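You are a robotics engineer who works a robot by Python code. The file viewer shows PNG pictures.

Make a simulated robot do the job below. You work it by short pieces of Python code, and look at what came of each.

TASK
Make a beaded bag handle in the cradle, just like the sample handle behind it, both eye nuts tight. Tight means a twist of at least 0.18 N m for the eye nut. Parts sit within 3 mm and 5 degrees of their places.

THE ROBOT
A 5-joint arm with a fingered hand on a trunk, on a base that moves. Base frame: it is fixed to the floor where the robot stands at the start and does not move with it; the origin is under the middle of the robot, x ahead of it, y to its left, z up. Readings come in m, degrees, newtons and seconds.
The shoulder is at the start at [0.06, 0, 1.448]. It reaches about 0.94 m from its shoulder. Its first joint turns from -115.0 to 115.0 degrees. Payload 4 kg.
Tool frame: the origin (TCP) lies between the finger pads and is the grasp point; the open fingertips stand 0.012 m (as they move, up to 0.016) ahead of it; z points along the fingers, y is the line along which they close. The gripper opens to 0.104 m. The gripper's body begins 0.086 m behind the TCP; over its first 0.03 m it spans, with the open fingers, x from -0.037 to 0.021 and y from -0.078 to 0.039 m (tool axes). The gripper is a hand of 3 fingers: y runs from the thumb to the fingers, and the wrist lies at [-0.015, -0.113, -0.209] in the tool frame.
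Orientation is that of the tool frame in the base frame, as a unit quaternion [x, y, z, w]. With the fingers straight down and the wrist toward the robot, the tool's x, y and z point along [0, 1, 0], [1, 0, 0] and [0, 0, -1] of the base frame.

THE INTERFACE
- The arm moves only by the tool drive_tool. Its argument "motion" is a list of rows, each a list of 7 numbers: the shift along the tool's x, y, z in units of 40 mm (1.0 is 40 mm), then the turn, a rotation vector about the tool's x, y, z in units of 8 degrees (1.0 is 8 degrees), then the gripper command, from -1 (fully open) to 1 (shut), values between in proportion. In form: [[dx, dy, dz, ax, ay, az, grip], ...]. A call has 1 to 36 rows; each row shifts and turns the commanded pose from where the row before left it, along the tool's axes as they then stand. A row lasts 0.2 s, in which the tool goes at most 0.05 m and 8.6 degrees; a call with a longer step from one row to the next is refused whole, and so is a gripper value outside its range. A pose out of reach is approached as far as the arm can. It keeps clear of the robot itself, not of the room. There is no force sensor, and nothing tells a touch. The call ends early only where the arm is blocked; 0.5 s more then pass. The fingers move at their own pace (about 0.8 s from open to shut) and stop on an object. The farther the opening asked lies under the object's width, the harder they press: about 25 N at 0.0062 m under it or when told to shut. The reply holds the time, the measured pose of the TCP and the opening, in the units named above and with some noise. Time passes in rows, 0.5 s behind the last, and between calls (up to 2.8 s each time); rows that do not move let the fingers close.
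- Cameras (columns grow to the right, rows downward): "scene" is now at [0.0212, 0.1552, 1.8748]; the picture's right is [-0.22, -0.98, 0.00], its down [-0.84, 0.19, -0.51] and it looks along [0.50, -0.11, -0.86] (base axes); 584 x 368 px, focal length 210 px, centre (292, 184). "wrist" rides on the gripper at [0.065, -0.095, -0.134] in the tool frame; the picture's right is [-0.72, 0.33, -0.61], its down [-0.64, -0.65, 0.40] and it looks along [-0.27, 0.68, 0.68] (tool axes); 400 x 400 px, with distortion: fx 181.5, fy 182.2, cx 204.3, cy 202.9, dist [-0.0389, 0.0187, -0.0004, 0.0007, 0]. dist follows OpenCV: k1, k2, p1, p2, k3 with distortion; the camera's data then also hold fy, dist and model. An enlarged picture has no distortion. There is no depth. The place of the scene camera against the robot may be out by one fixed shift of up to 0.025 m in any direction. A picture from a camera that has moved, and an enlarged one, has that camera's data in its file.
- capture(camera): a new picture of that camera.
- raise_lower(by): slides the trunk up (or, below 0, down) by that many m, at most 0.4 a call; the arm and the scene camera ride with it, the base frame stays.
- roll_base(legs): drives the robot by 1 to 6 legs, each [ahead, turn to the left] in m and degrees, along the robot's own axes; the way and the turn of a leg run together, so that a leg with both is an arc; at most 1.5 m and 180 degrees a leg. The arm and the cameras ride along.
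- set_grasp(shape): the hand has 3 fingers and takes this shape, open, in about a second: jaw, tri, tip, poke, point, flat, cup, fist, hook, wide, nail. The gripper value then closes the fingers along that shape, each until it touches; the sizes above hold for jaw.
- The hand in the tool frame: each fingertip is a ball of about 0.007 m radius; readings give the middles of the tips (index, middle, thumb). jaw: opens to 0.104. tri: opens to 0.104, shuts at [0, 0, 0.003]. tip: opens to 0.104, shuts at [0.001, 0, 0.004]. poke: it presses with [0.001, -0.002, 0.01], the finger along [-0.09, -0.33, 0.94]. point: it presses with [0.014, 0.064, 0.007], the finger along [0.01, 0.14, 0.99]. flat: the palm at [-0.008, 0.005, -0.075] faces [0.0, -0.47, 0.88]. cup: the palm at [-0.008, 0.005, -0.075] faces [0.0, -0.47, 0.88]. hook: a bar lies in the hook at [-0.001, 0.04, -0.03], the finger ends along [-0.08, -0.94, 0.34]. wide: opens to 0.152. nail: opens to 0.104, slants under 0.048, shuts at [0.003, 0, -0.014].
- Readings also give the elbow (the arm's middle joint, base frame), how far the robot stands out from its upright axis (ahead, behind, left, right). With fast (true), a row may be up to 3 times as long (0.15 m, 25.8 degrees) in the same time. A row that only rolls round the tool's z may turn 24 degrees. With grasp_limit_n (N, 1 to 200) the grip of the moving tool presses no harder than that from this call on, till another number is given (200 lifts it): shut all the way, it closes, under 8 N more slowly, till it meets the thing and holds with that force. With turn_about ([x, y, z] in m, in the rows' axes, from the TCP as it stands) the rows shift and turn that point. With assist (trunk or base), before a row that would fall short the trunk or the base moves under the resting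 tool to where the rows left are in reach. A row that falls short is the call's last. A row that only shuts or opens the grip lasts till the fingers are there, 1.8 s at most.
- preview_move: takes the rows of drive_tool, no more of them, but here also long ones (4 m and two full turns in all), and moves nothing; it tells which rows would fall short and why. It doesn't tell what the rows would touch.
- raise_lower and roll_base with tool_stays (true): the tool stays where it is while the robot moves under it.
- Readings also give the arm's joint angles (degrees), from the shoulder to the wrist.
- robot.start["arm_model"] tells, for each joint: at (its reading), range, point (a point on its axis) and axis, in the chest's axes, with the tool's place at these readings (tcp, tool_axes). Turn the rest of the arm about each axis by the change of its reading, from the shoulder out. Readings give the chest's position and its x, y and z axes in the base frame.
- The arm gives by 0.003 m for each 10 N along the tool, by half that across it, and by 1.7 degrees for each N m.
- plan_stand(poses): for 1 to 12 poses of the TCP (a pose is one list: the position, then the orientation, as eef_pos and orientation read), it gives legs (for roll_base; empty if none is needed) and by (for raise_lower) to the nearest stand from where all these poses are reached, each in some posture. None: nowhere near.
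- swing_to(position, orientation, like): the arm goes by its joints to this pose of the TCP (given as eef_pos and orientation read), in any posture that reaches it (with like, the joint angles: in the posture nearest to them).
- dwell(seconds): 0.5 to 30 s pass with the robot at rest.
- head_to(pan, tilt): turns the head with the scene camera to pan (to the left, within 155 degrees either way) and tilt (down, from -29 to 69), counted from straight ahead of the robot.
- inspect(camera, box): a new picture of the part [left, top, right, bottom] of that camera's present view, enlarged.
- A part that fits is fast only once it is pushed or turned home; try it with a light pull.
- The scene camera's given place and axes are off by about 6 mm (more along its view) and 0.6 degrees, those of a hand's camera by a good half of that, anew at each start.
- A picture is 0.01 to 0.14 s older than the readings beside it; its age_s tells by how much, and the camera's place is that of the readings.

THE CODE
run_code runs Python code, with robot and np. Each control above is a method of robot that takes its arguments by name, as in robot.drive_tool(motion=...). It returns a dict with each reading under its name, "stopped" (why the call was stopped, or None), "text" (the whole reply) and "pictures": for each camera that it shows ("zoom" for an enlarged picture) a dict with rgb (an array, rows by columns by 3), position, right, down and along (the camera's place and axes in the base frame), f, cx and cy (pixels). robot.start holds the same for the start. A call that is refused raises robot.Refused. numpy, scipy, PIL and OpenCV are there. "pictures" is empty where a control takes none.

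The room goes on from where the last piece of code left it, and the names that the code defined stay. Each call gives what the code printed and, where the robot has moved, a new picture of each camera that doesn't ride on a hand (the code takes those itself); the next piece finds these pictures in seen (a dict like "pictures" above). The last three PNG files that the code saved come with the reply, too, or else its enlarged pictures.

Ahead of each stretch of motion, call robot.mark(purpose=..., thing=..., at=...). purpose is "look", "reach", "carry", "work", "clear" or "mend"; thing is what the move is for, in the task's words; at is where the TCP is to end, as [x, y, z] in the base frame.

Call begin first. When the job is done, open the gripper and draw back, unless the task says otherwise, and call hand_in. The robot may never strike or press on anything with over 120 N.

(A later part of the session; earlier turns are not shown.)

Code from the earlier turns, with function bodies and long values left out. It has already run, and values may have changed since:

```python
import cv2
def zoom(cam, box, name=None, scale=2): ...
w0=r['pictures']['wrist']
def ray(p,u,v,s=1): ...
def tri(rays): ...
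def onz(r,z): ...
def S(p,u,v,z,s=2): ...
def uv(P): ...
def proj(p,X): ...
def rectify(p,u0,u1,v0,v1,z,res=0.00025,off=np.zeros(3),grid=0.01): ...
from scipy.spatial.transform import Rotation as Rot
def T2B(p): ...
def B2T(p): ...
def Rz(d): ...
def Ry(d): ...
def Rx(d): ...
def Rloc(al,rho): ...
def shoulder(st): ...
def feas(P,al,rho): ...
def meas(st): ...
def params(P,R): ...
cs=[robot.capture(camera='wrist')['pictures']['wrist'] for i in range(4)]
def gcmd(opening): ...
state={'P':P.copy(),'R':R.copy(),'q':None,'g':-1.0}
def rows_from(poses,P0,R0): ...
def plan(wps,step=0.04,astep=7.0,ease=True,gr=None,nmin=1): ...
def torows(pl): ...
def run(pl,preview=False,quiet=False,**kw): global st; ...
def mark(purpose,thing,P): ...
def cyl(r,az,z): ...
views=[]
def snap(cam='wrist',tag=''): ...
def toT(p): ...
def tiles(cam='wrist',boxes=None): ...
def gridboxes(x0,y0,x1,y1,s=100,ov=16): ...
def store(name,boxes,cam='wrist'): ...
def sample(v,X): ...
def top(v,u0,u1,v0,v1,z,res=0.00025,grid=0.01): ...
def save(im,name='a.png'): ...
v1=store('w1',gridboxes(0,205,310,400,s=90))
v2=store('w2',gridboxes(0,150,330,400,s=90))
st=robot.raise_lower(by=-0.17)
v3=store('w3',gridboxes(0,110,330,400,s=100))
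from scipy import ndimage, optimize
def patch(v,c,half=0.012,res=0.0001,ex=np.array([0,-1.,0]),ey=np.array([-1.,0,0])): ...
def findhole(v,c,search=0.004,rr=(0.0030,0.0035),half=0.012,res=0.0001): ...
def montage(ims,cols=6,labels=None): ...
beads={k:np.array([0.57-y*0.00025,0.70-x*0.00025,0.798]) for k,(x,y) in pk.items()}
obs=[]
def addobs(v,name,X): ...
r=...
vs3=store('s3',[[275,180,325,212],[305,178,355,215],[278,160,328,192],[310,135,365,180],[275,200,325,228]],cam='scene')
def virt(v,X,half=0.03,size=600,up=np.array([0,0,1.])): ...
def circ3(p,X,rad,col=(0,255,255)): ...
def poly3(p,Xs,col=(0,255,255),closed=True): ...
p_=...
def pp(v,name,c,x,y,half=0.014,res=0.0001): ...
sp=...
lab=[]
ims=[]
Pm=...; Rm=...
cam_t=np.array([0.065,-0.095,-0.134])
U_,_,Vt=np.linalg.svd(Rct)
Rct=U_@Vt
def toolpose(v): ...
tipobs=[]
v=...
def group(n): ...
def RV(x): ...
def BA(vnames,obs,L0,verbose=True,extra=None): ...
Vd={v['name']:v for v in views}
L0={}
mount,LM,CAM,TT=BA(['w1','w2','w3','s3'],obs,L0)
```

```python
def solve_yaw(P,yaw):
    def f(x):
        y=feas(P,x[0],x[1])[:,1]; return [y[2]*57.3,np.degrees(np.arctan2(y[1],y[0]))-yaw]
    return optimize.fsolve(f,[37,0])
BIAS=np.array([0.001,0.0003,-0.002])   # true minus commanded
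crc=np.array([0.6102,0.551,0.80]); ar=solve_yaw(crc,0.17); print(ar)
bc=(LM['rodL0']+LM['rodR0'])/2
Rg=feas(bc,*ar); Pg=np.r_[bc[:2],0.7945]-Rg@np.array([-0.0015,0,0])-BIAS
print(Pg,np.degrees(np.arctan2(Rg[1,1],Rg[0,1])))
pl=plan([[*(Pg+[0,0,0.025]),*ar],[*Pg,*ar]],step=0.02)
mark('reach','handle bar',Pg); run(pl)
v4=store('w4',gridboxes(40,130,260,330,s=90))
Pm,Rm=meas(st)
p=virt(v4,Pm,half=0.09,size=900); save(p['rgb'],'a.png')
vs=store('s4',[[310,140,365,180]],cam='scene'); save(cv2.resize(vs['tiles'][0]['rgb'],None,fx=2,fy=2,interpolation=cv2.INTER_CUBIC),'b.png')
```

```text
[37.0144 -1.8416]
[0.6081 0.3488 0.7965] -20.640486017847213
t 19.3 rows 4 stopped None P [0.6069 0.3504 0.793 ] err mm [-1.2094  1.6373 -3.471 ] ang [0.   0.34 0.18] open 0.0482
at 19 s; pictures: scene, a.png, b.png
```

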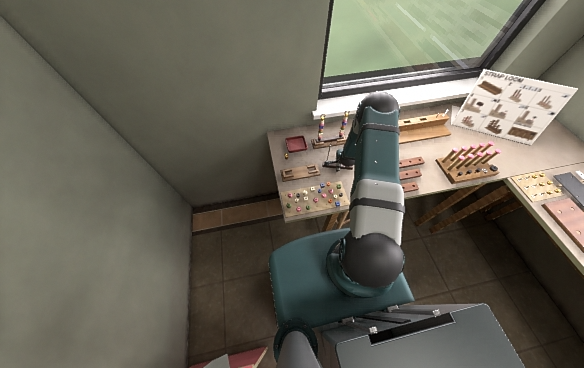

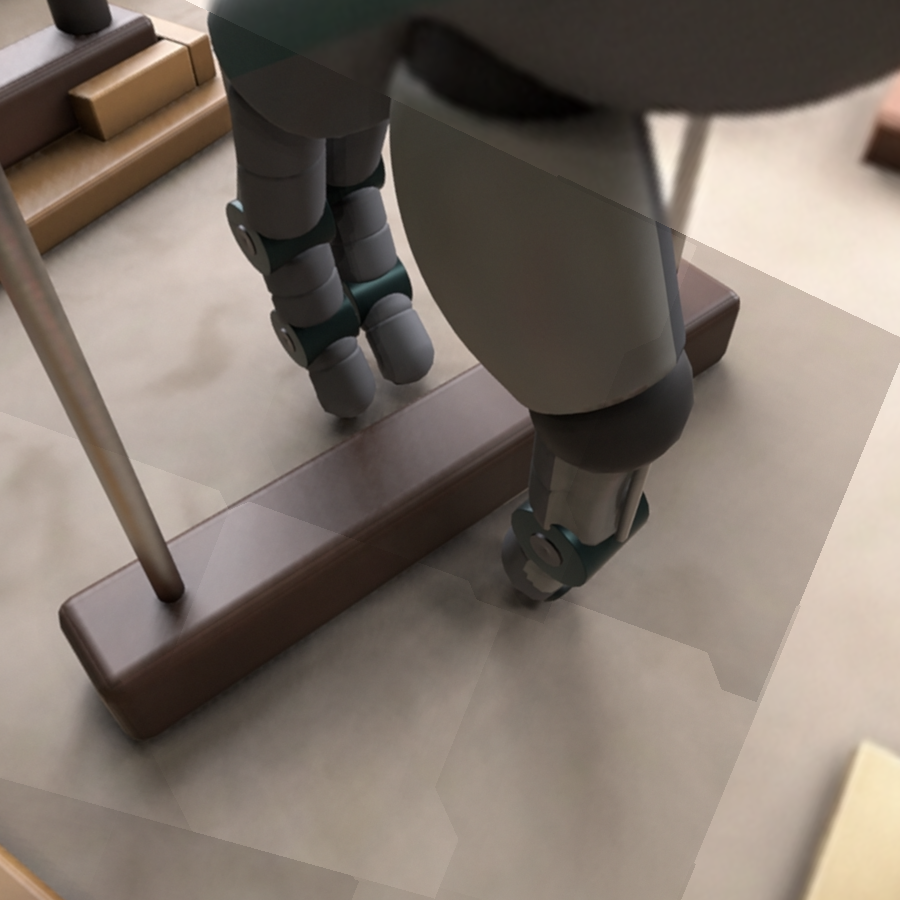

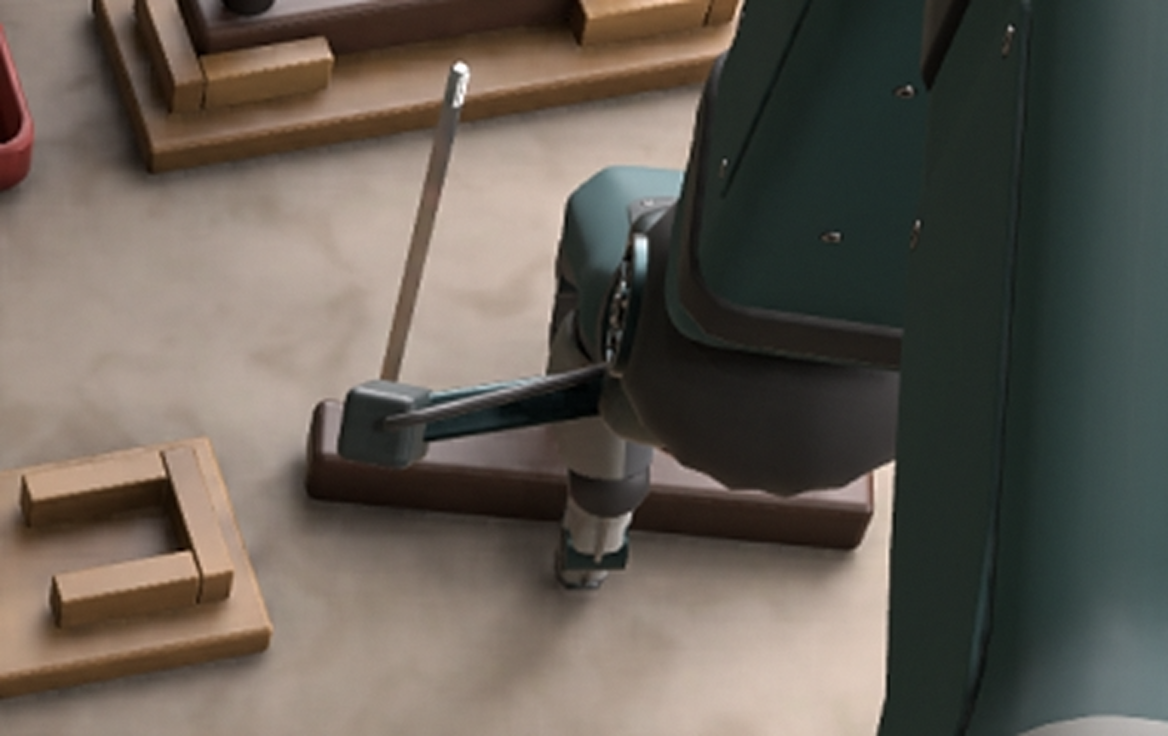

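```python
def grip(g,**kw):
    return run([(state['q'],g)],**kw)
mark('reach','handle bar',state['P'])
grip(1.0,grasp_limit_n=20); print(st['fingertips'],st['opening'])
v5=store('w5',gridboxes(40,130,260,330,s=90))
Pm,Rm=meas(st)
p=virt(v5,Pm,half=0.09,size=900); save(p['rgb'],'a.png')
print(toolpose(v4)[0]-v4['cmd'][0],toolpose(v5)[0]-v5['cmd'][0])
```

```text
t 21.4 rows 1 stopped None P [0.6071 0.3505 0.793 ] err mm [-1.0362  1.7373 -3.471 ] ang [0.02 0.18 0.29] open 0.0197
[[0.006, 0.0151, 0.0017], [-0.0112, 0.0158, 0.0042], [0.0003, -0.0181, 0.0025]] 0.0197
[ 0.0015  0.0008 -0.0035] [ 0.0017  0.0008 -0.0035]
at 21 s; pictures: scene, a.png
```

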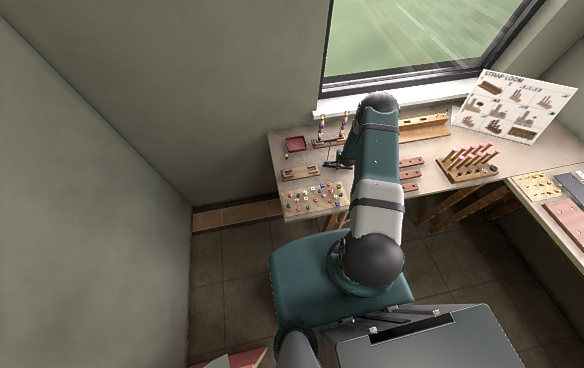

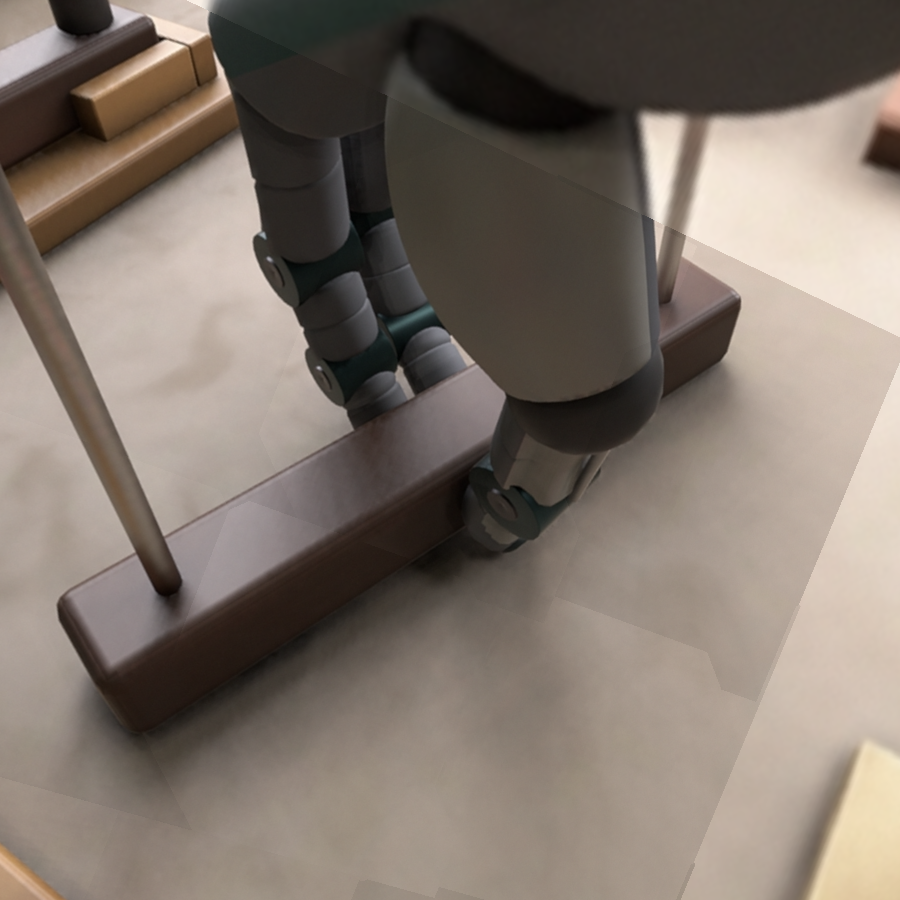

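```python
def repose(v,C,Rr):
    w=dict(v); 
    def f(t):
        t=dict(t); t['position']=np.array(C)
        for k in('right','down','along'): t[k]=Rr@t[k]
        return t
    w['base']=f(v['base']); w['tiles']=[f(t) for t in v['tiles']]; return w
def cal(v,P=None):
    Pc,R=toolpose(v)
    if P is None: P=0.35*Pc+0.65*v['meas'][0]
    w=repose(v,P+R@(cam_t+mount[:3]),R@RV(mount[3:])@R.T); w['tool']=(P,R); return w
c4=cal(v4); c5=cal(v5)
def cross(im,half,res=0.0001):
    im=np.ascontiguousarray(im); n=im.shape[0]//2
    cv2.drawMarker(im,(n,n),(0,255,255),cv2.MARKER_CROSS,14,1); return im
ims=[]
for c in (c4,c5):
    for k in ('rodL0','rodR0','boardFR','B_NR'):
        ims.append(cross(patch(c,LM[k],half=0.015),0.015))
save(montage(ims,4),'a.png')
save(top(c5,0.56,0.66,0.25,0.45,0.7986,res=0.00015),'b.png')
print(c5['tool'][0],np.degrees(np.arctan2(c5['tool'][1][1,1],c5['tool'][1][0,1])))
```

```text
[0.6081 0.3502 0.793 ] -20.268861851405298
at 21 s; pictures: a.png, b.png
```

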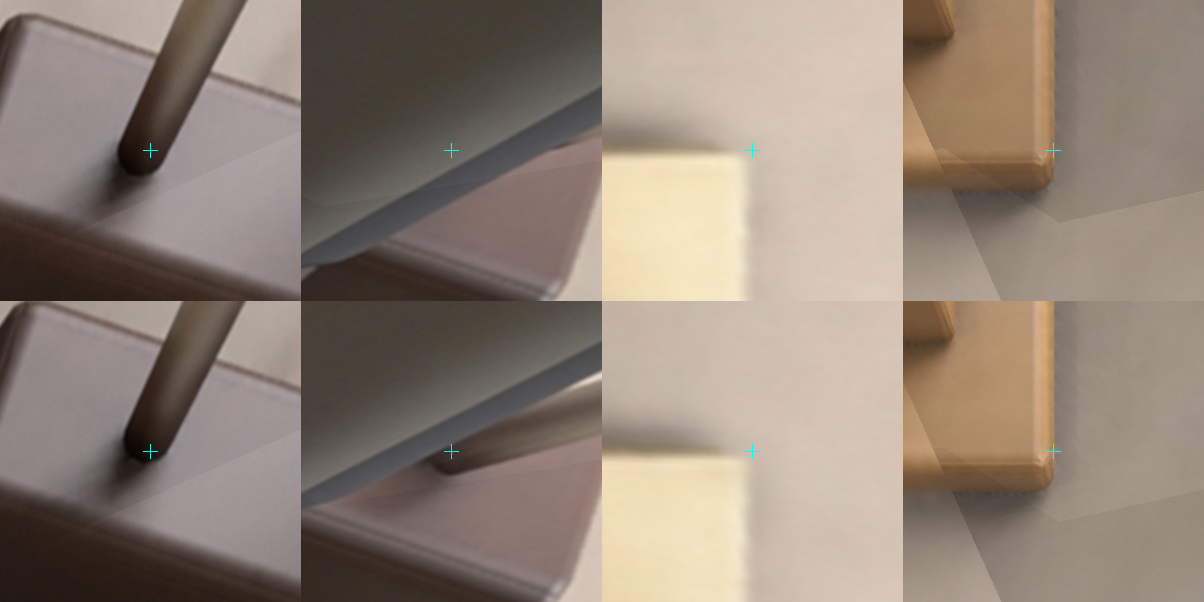

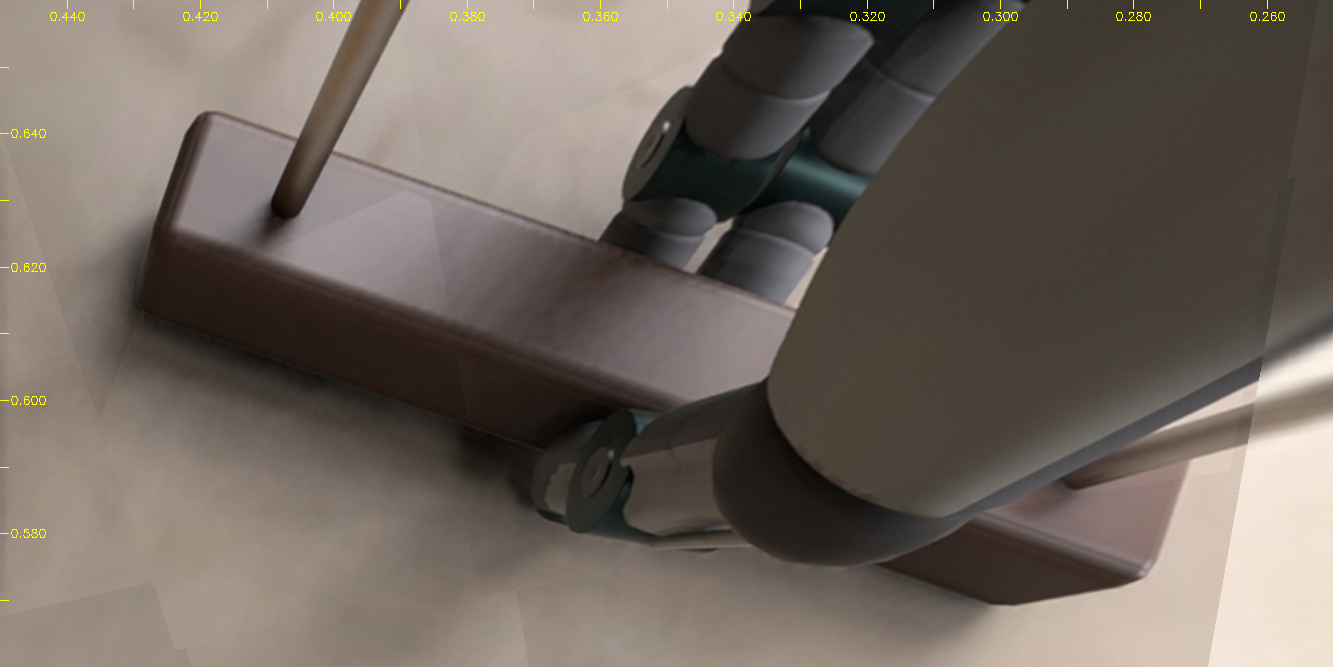

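```python
Ph=np.array([0.6084,0.5521,0.8265]); ar2=solve_yaw(Ph,-1.55); print(ar2)
q=state['q']
pl=plan([[q[0],q[1]+0.004,0.822,*ar],[0.609,0.41,0.845,37,-1.2],[0.6085,0.52,0.842,*ar2],[*Ph,*ar2]],step=0.03)
mark('carry','handle bar',Ph); run(pl); print(st['fingertips'])
v6=store('w6',gridboxes(40,110,300,350,s=90)); c6=cal(v6)
Pm,Rm=meas(st)
p=virt(c6,Pm,half=0.11,size=1000); save(p['rgb'],'a.png')
vs=store('s6',[[278,160,322,188]],cam='scene'); save(cv2.resize(vs['tiles'][0]['rgb'],None,fx=2,fy=2,interpolation=cv2.INTER_CUBIC),'b.png')
save(top(c6,0.565,0.665,0.44,0.66,0.8022,res=0.00015),'c.png')
```

```text
[37.0005  0.278 ]
t 23.9 rows 10 stopped None P [0.607  0.5507 0.825 ] err mm [-1.4137 -1.4312 -1.5   ] ang [ 0.15  0.08 -0.14] open 0.0185
[[0.0066, 0.0156, 0.0041], [-0.0112, 0.0158, 0.0042], [0.0003, -0.0181, 0.0025]]
at 24 s; pictures: scene, a.png, b.png, c.png
```

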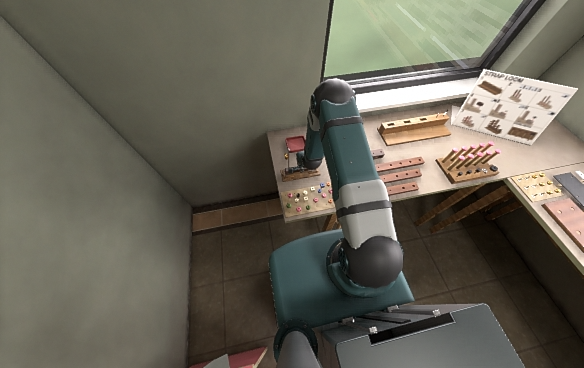

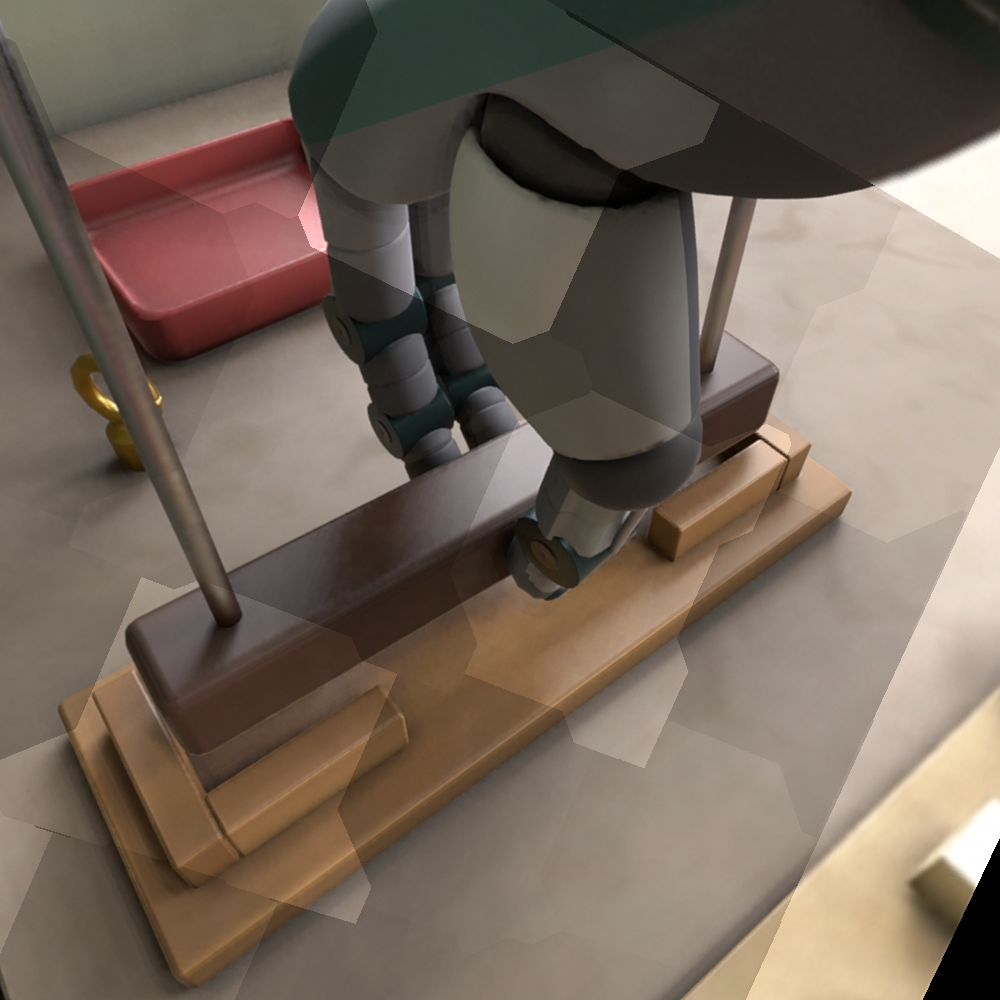

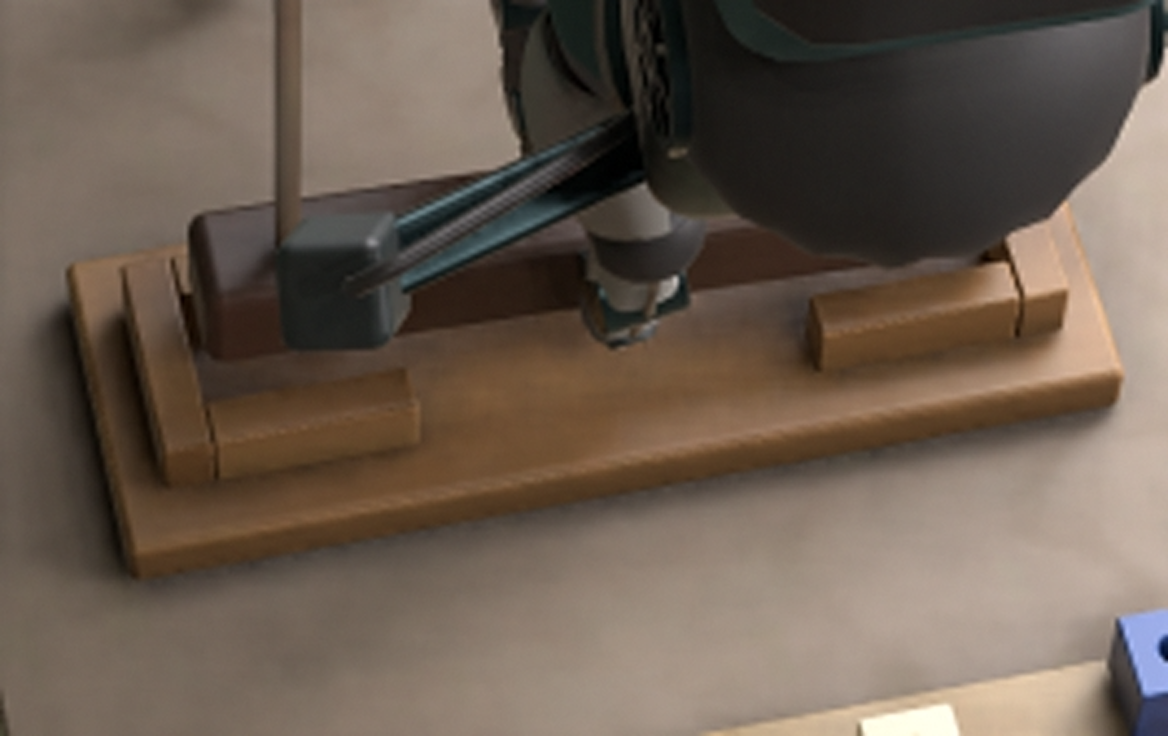

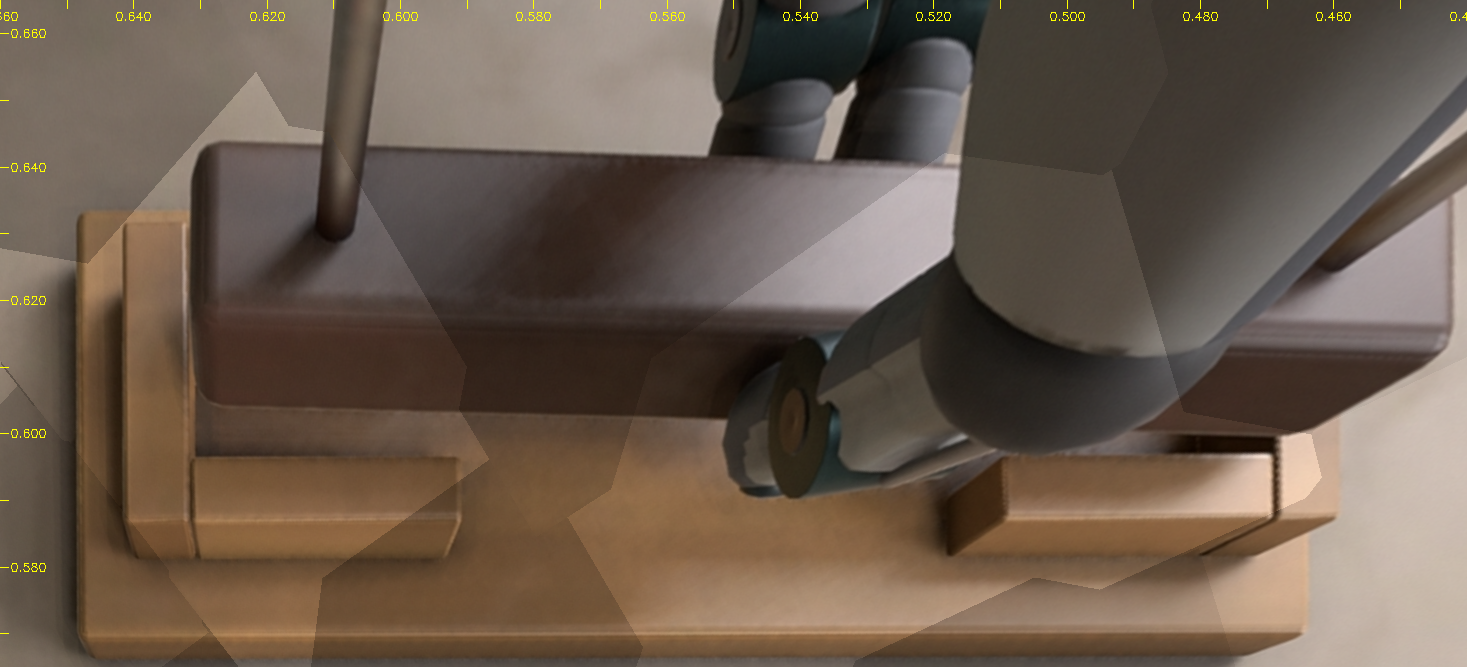

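```python
def addobs(v,name,X):
    d=np.asarray(X)-v['base']['position']; d=d/np.linalg.norm(d)
    raw=[w for w in views if w['name']==v['name']][0]['base']; b=v['base']
    M=np.c_[raw['right'],raw['down'],raw['along']]@np.linalg.inv(np.c_[b['right'],b['down'],b['along']])
    d=M@d; obs.append((v['name'],name,d/np.linalg.norm(d)))
for k,(x,y) in {'L_far_out':(123,223),'L_far_seam':(188,223),'L_near_out':(124,520),'L_near_seam':(191,520),'L_near_in':(191,458),'L_nw_f':(461,458),'L_nw_n':(461,519),'R_near_in':(1275,454),'R_near_seam':(1276,517),'R_near_out':(1337,517),'B_FL':(79,212),'B_NR':(1307,632)}.items():
    addobs(c6,k,[0.665-y*0.00015,0.66-x*0.00015,0.8022])
obs=[o for o in obs if not (o[0]=='w2' and o[1] in('R_near_out','R_near_seam'))]
addobs(c4,'rodL0',LM['rodL0']+[-0.0002,0.0009,0]); addobs(c4,'boardFR',LM['boardFR']+[-0.0002,0.0005,0]); addobs(c4,'B_NR',LM['B_NR']+[-0.0008,0.0003,0])
def extra(m,L,TT):
    return [np.array([np.linalg.norm(L['pink2']-L['green2'])-0.045,np.linalg.norm(L['ccyl1']-L['ccube1'])-0.045,np.linalg.norm(L['pink3']-L['ccyl1'])-0.135])/0.0005]
mount,LM,CAM,TT=BA(['w1','w2','w3','s3','w4','w6'],obs,LM,extra=extra)
def edgepts(v,A,B,rad,sides=(1,-1),n=12,search=0.0012):
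    o=v['base']['position']; A=np.asarray(A);B=np.asarray(B); ax=(B-A)/np.linalg.norm(B-A)
    Xs=A+(B-A)*np.linspace(0,1,n)[:,None]; nn=np.cross(Xs-o,ax); nn/=np.linalg.norm(nn,axis=1)[:,None]
    t=np.arange(-search,search+1e-9,0.00004); out=[]
    for s in sides:
        G=Xs[:,None,None,:]+s*nn[:,None,None,:]*(rad+t)[None,:,None,None]+ax*np.linspace(-0.0006,0.0006,5)[None,None,:,None]
        c=sample(v,G.reshape(n,-1,3)).reshape(n,len(t),5,3).astype(float).mean(2)
        g=np.linalg.norm(ndimage.gaussian_filter1d(c,2.0,axis=1,order=1),axis=2); i=g.argmax(1)
        for k in range(n):
            if 1<i[k]<len(t)-2:
                d=Xs[k]+s*nn[k]*(rad+t[i[k]])-o; out.append((d/np.linalg.norm(d),s))
    return out
def linedist(o,d,A,ax):
    nn=np.cross(d,ax); nn/=np.linalg.norm(nn,axis=-1,keepdims=True); return ((o-A)*nn).sum(-1)
def barlines(x,dim):
    L,W,H,r,sp,rr=dim; R=RV(x[3:6]); c=x[:3]; T=lambda p:c+R@np.array(p)
    a,b=L/2-r,W/2-r
    return {'farL':(T([b,0.07,-r]),T([b,0.02,-r]),r),'nearL':(T([-b,0.07,-H+r]),T([-b,0.015,-H+r]),r),'nearR':(T([-b,-0.06,-H+r]),T([-b,-0.074,-H+r]),r),
     'endL':(T([0.007,a,-r]),T([-0.005,a,-r]),r),'endR':(T([0.006,-a,-r]),T([-0.007,-a,-r]),r),
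     'rodL':(T([0,sp/2,0.005]),T([0,sp/2,0.07]),rr),'rodR':(T([0,-sp/2,0.012]),T([0,-sp/2,0.035]),rr)}
c6=repose(v6,*CAM['w6'])
dim=np.array([0.158,0.022,0.022,0.002,0.125,0.00225]); x6=np.r_[0.6125,0.5505,0.8305,np.radians([1.2,0,-1.0])]
p=virt(c6,Pm,half=0.11,size=1000)
def drawlines(p,ls):
    o=p['position']
    for k,(A,B,r) in ls.items():
        ax=(B-A)/np.linalg.norm(B-A)
        for s in(1,-1):
            nn=np.cross(A-o,ax); nn/=np.linalg.norm(nn); poly3(p,[A+s*r*nn,B+s*r*nn],(0,255,255) if s>0 else (255,0,255),False)
drawlines(p,barlines(x6,dim)); save(p['rgb'],'a.png')
```

```text
mount [ 1.9051  0.6114 -4.0138] [0.1789 0.0613 0.1997] sd [0.9111 1.4284 1.7102] [0.1609 0.1287 0.1865]
w1 [-2.8159  0.553   1.9404] [0.0607 0.0334 0.0047] rms 0.1711544400539923 ('vs cmd', array([ 0.8729,  0.2829, -1.4373]), array([-0.0302,  0.2324,  0.1197]))
w2 [-0.0519  2.3295 -0.0347] [ 0.0117 -0.0328  0.0445] rms 0.1672571812059377 ('vs cmd', array([ 1.2505,  0.7415, -1.9484]), array([0.1532, 0.308 , 0.1455]))
w3 [0.0495 0.5241 0.2941] [ 0.0134  0.0401 -0.0078] rms 0.10778857353122287 ('vs cmd', array([ 0.6309,  0.1576, -1.9659]), array([0.0809, 0.3536, 0.102 ]))
s3 [-9.1317  8.8466 -3.3217] [0.2119 0.4179 0.3065] rms 0.16084269984489874 
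w4 [-2.0803  0.1375  0.4832] [ 0.0292  0.023  -0.0784] rms 0.17596252154567948 ('vs cmd', array([-0.5337,  0.8969, -3.0468]), array([-0.0544,  0.2716,  0.2054]))
w6 [-0.5135  0.04   -0.726 ] [-0.0955 -0.0167 -0.0354] rms 0.17814954821087733 ('vs cmd', array([-0.4467, -1.0208, -2.8163]), array([-0.0824,  0.036 , -0.0861]))
{'bar': np.float64(0.7991), 'bead': np.float64(0.8008), 'board': np.float64(0.7827), 'plate': np.float64(0.7879), 'wall': np.float64(0.8023)} [1.9833 1.9691 1.986  1.9687 1.9352]
worst [('w1', 'rodL0', np.float64(0.39)), ('s3', 'orF', np.float64(0.37)), ('s3', 'B_NR', np.float64(0.32)), ('w6', 'L_nw_n', np.float64(0.32)), ('s3', 'L_far_out', np.float64(0.31))]
at 24 s; pictures: a.png
```

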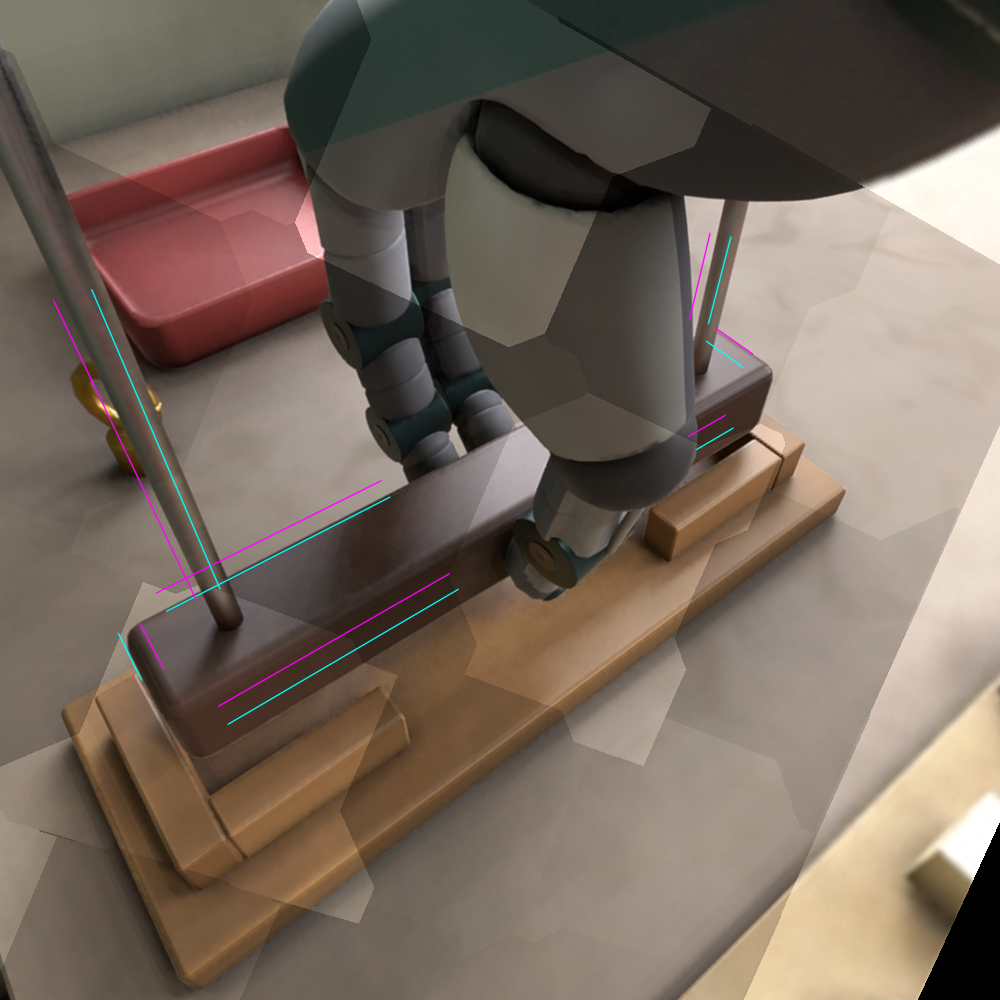

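```python
SIDES={'farL':(-1,),'nearL':(1,),'nearR':(1,),'endL':(1,),'endR':(-1,),'rodL':(1,-1),'rodR':(1,-1)}
def collect(c,x,dim,keys,search):
    ls=barlines(x,dim); return [(c['base']['position'],k,np.array([e[0] for e in E]),np.array([e[1] for e in E])) for k in keys for E in [edgepts(c,*ls[k],sides=SIDES[k],search=search,n=10)] if E]
def eres(E,x,dim):
    ls=barlines(x,dim); out=[]
    for o,k,D,s in E:
        A,B,r=ls[k]; ax=(B-A)/np.linalg.norm(B-A); out.append(linedist(o,D,A,ax)-s*r)
    return np.concatenate(out)
cc={n:repose([w for w in views if w['name']==n][0],*CAM[n]) for n in CAM}
b0=(LM['rodL0']+LM['rodR0'])/2; dd=LM['rodL0']-LM['rodR0']; yaw0=np.arctan2(-dd[0],dd[1])
xt=np.r_[b0,0,0,yaw0]; dim=np.array([0.158,0.022,0.022,0.002,np.linalg.norm(dd),0.00225])
for it,sr in enumerate((0.0015,0.0008)):
    E=collect(cc['w4'],xt,dim,['farL','nearL','nearR','endL','endR','rodL'],sr)+collect(cc['w3'],xt,dim,['farL','nearL','endL','rodL'],sr)+collect(cc['w2'],xt,dim,['farL','nearL','nearR','endL','endR','rodL','rodR'],sr)+collect(cc['w1'],xt,dim,['farL','nearL','nearR','endR','rodL','rodR'],sr)
    f=lambda y: np.r_[eres(E,np.r_[y[:3],0,0,y[3]],np.r_[y[4:7],0.002,y[7:9]])/0.0002,(y[2]-b0[2])/0.0002]
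    s=optimize.least_squares(f,np.r_[xt[:3],xt[5],dim[:3],dim[4:]],loss='soft_l1',x_scale=0.001); y=s.x
    xt=np.r_[y[:3],0,0,y[3]]; dim=np.r_[y[4:7],0.002,y[7:9]]; print(xt,dim,np.median(np.abs(s.fun))*0.2)
x6=np.r_[0.6095,0.5495,0.8295,np.radians([1.2,0,-1.0])]
for sr in (0.002,0.001,0.0007):
    E=collect(c6,x6,dim,list(SIDES),sr)
    s=optimize.least_squares(lambda x:eres(E,x,dim)/0.0002,x6,loss='soft_l1',x_scale=0.001); x6=s.x
    print(x6[:3],np.degrees(x6[3:]),np.median(np.abs(s.fun))*0.2)
p=virt(c6,Pm,half=0.11,size=1000); drawlines(p,barlines(x6,dim)); save(p['rgb'],'a.png')
for k in LM:
    if k[:2] in('L_','R_','B_'): print(k,LM[k])
print('bar bottom ends',[x6[:3]+RV(x6[3:])@np.array([0,s_*0.079,-dim[2]]) for s_ in(1,-1)])
```

```text
[ 0.6087  0.3479  0.7985  0.      0.     -0.3177] [0.1596 0.0232 0.0205 0.002  0.1243 0.0024] 0.07808280836797861
[ 0.6087  0.3479  0.7985  0.      0.     -0.3177] [0.1596 0.0232 0.0204 0.002  0.1243 0.0024] 0.06924610064270968
[0.6097 0.5496 0.8286] [ 1.0678  1.2806 -0.8712] 0.06190402040768681
[0.6097 0.5496 0.8286] [ 1.0897  1.2939 -0.8601] 0.04617855125285241
[0.6097 0.5496 0.8286] [ 1.0869  1.2894 -0.8544] 0.05562619267886507
B_FL [0.6429 0.6501 0.7879]
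B_FR [0.6441 0.4513 0.7879]
B_NR [0.5758 0.451  0.7879]
L_far_out [0.6308 0.6409 0.8023]
L_far_seam [0.6309 0.6314 0.8023]
L_fw_f [0.6312 0.5912 0.8023]
L_fw_n [0.6221 0.5913 0.8023]
L_near_in [0.596  0.631  0.8023]
L_near_out [0.5868 0.6408 0.8023]
L_near_seam [0.5868 0.6312 0.8023]
L_nw_f [0.5963 0.5913 0.8023]
L_nw_n [0.5872 0.5913 0.8023]
R_far_in [0.6225 0.4701 0.8023]
R_far_out [0.6319 0.4606 0.8023]
R_far_seam [0.6319 0.47   0.8023]
R_fw_f [0.6316 0.5102 0.8023]
R_fw_n [0.6223 0.5102 0.8023]
R_near_in [0.5971 0.4699 0.8023]
R_near_out [0.5879 0.4605 0.8023]
R_near_seam [0.5878 0.4698 0.8023]
bar bottom ends [array([0.6104, 0.629 , 0.8096]), array([0.608 , 0.4711, 0.8067])]
at 24 s; pictures: a.png
```

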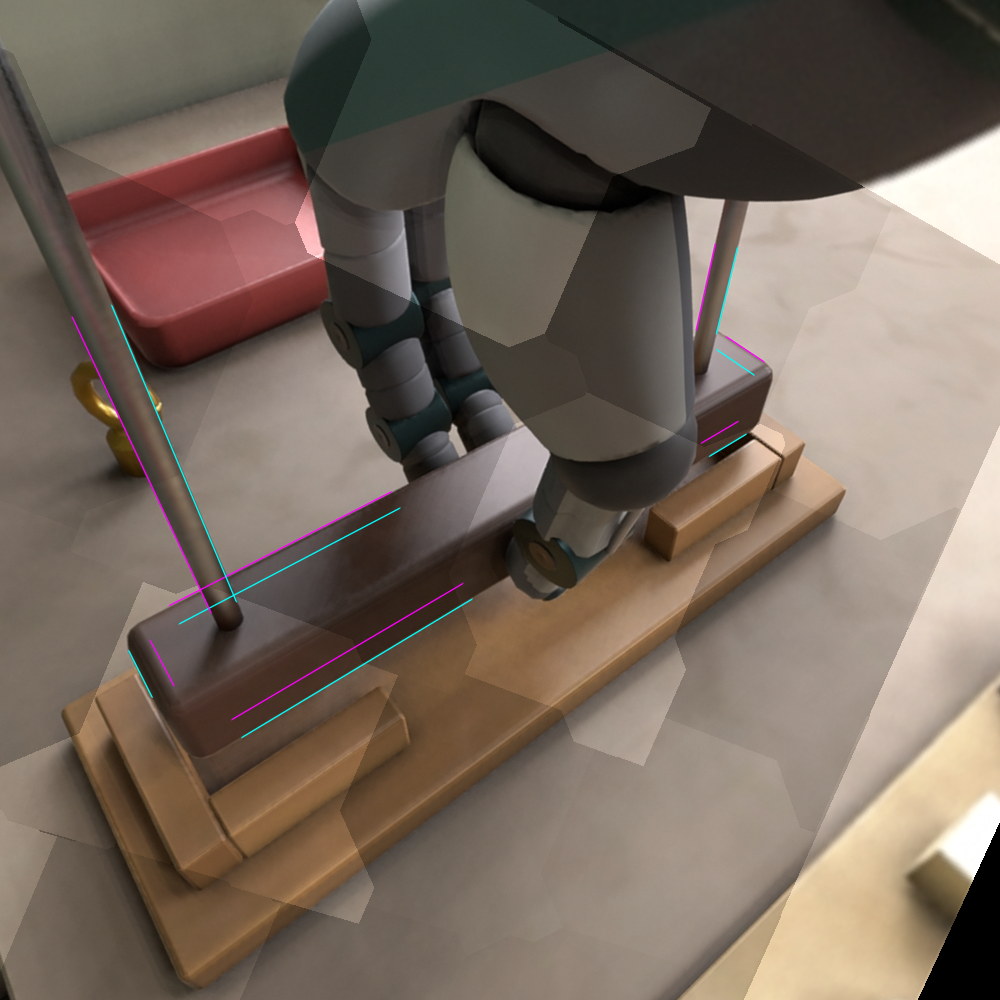

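```python
def fitbar(c,x0,keys=None,srs=(0.0015,0.0008)):
    x=np.array(x0)
    for sr in srs:
        E=collect(c,x,dim,keys or list(SIDES),sr)
        s=optimize.least_squares(lambda x:eres(E,x,dim)/0.0002,x,loss='soft_l1',x_scale=0.001); x=s.x
    return x,np.median(np.abs(s.fun))*0.2
# pose of a view from patches of a reference view around known landmarks
def match(ref,c,X,half=0.004,search=0.003,res=0.0001):
    def prep(im):
        g=np.log(im.astype(np.float32).sum(2)+30); return cv2.GaussianBlur(g,(0,0),1.2)-cv2.GaussianBlur(g,(0,0),12)
    a=prep(patch(ref,X,half+search,res)); b=prep(patch(c,X,half+search,res)); k=int(round(search/res)); a=a[k:-k,k:-k]
    m=cv2.matchTemplate(b,a,cv2.TM_CCOEFF_NORMED); y,x=np.unravel_index(m.argmax(),m.shape); sc=m.max()
    if 0<x<m.shape[1]-1 and 0<y<m.shape[0]-1:
        dx=0.5*(m[y,x-1]-m[y,x+1])/(m[y,x-1]-2*m[y,x]+m[y,x+1]); dy=0.5*(m[y-1,x]-m[y+1,x])/(m[y-1,x]-2*m[y,x]+m[y+1,x])
    else: return None,0
    return np.asarray(X)+np.array([-(y+dy-k)*res,-(x+dx-k)*res,0]),sc
def pnp(v,pairs_,c=None,sig=0.0002,verbose=False):
    """pairs_: (true X, seen point in calibrated view c)"""
    c=c or cal(v); o=c['base']['position']; X=np.array([a for a,b in pairs_]); D=np.array([b for a,b in pairs_])-o; D/=np.linalg.norm(D,axis=1)[:,None]
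    f=lambda x: np.r_[np.cross(X-(o+x[:3]),D@RV(x[3:]).T).ravel()/sig,x[:3]/0.0012,x[3:]/np.radians(0.06)]
    s=optimize.least_squares(f,np.zeros(6),loss='soft_l1',x_scale=0.001); x=s.x
    e=np.linalg.norm(s.fun[:-6].reshape(-1,3),axis=1)*sig*1000
    if verbose: print('pnp',x[:3]*1000,np.degrees(x[3:]),'res',e.round(2))
    w=repose(c,o+x[:3],RV(x[3:])); R=RV(x[3:])@c['tool'][1]; w['tool']=(o+x[:3]-R@(cam_t+mount[:3]),R); return w
LM['B_NL']=np.array([LM['B_NR'][0]+LM['B_FL'][0]-LM['B_FR'][0],LM['B_FL'][1]+LM['B_NR'][1]-LM['B_FR'][1],LM['B_FL'][2]])
CR=['L_far_out','L_near_out','L_near_seam','L_nw_n','R_near_seam','R_near_out','B_FL','B_NR','B_NL']
def locate(v,ref,names,verbose=True,thr=0.7):
    c=cal(v); pr=[]
    for k in names:
        X=LM[k] if isinstance(k,str) else k
        Y,sc=match(ref,c,X)
        if Y is not None and sc>thr: pr.append((X,Y))
    return pnp(v,pr,c,verbose=verbose)
q=state['q'].copy()
q1=q+[0.0001,0.0007,-0.004,0.8,-1.5]
mark('carry','handle bar',q1[:3]); run(plan([q1],nmin=2))
v7=store('w7',gridboxes(40,110,300,350,s=100)); c7=locate(v7,c6,CR)
print('tool vs cmd',(c7['tool'][0]-state['P'])*1000, 'before',(TT['w6'][0]-v6['cmd'][0])*1000)
def carry_pose(x,T0,T1):
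    Rr=T1[1]@T0[1].T; return np.r_[T1[0]+Rr@(x[:3]-T0[0]),Rot.from_matrix(Rr@RV(x[3:])).as_rotvec()]
x7,e=fitbar(c7,carry_pose(x6,TT['w6'],c7['tool'])); print(x7[:3],np.degrees(x7[3:]),e)
print('bar bottom ends',[x7[:3]+RV(x7[3:])@np.array([0,s_*0.079,-dim[2]]) for s_ in(1,-1)])
p=virt(c7,Pm,half=0.11,size=1000); drawlines(p,barlines(x7,dim)); save(p['rgb'],'a.png')
```

```text
t 24.8 rows 2 stopped None P [0.6083 0.5524 0.8207] err mm [-0.2316 -0.3518 -1.8   ] ang [ 0.05  0.27 -0.17] open 0.0185
pnp [-0.5371 -0.8611 -0.9977] [-0.0162  0.0189 -0.0358] res [0.12 0.08 0.05 0.1  0.04 0.04 0.13 0.08 0.18]
tool vs cmd [-0.4727 -1.0455 -3.1406] before [-0.4467 -1.0208 -2.8163]
[0.6097 0.5504 0.8242] [0.1686 0.6116 0.574 ] 0.06794914190851996
bar bottom ends [array([0.6087, 0.6295, 0.804 ]), array([0.6103, 0.4715, 0.8035])]
at 25 s; pictures: scene, a.png
```

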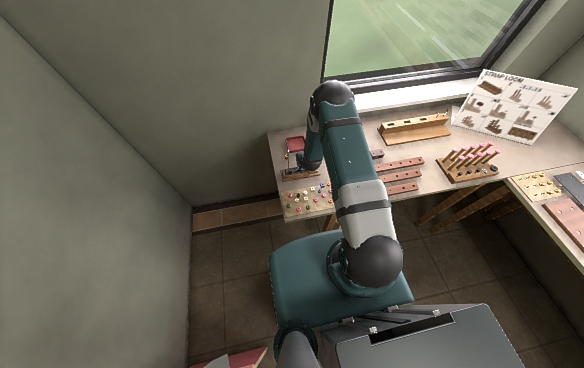

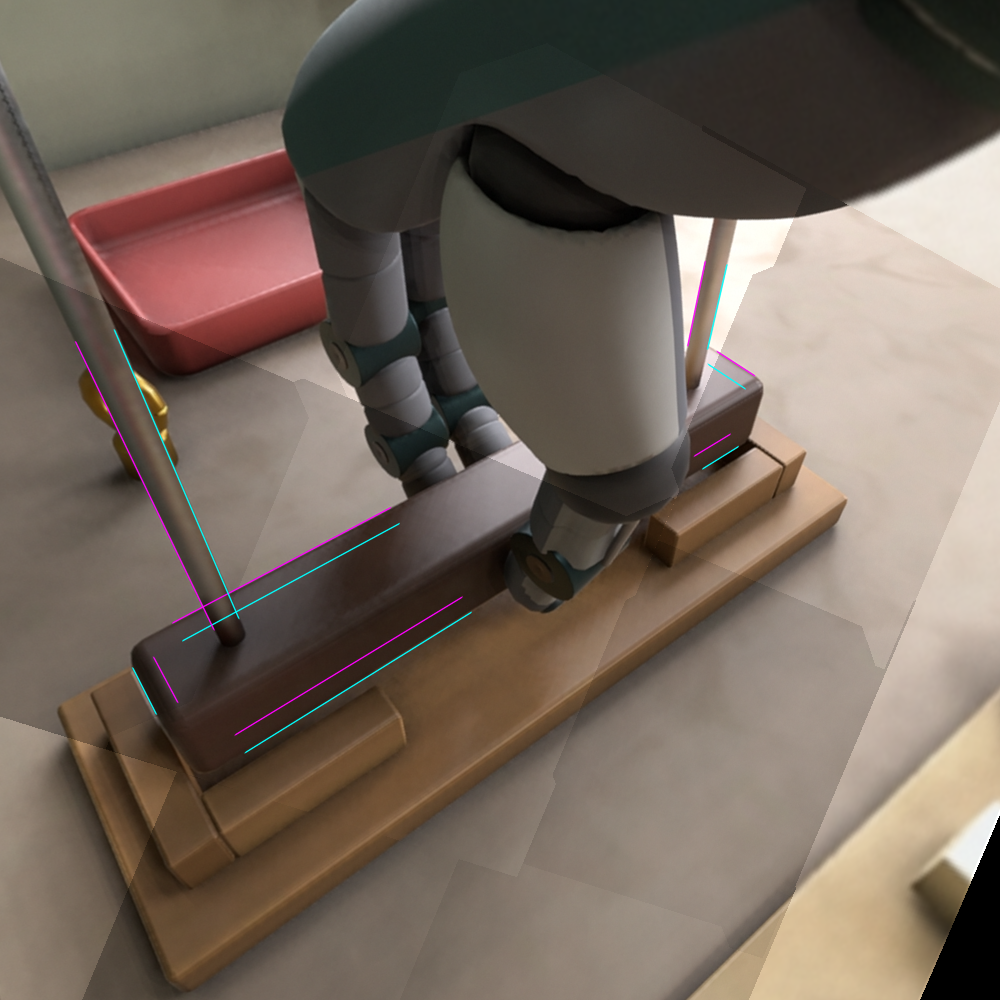

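```python
q1=state['q']+[-0.0001,0.0,-0.0157,0.2,0.2]
mark('carry','handle bar',q1[:3]); run(plan([q1],step=0.005))
v8=store('w8',gridboxes(40,110,300,350,s=100)); c8=locate(v8,c7,CR)
print('tool vs cmd',(c8['tool'][0]-state['P'])*1000)
x8,e=fitbar(c8,carry_pose(x7,c7['tool'],c8['tool']),keys=['farL','endL','endR','rodL','rodR']); print(x8[:3],np.degrees(x8[3:]),e)
print('bar bottom ends',[x8[:3]+RV(x8[3:])@np.array([0,s_*0.079,-dim[2]]) for s_ in(1,-1)])
p=virt(c8,meas(st)[0],half=0.11,size=1000); drawlines(p,barlines(x8,dim)); save(p['rgb'],'a.png')
```

```text
t 26.1 rows 5 stopped None P [0.6077 0.5534 0.8054] err mm [-0.6816  0.6009 -1.4   ] ang [-0.14  0.12  0.1 ] open 0.0184
pnp [-0.2595  0.0334 -0.8881] [ 0.0227 -0.0064 -0.0002] res [0.05 0.15 0.07 0.11 0.04 0.05 0.1  0.04 0.16]
tool vs cmd [-0.2889 -0.2674 -2.2187]
[0.6092 0.5514 0.81  ] [0.0521 0.134  0.8146] 0.039354601687428305
bar bottom ends [array([0.608 , 0.6304, 0.7896]), array([0.6103, 0.4724, 0.7894])]
at 26 s; pictures: scene, a.png
```

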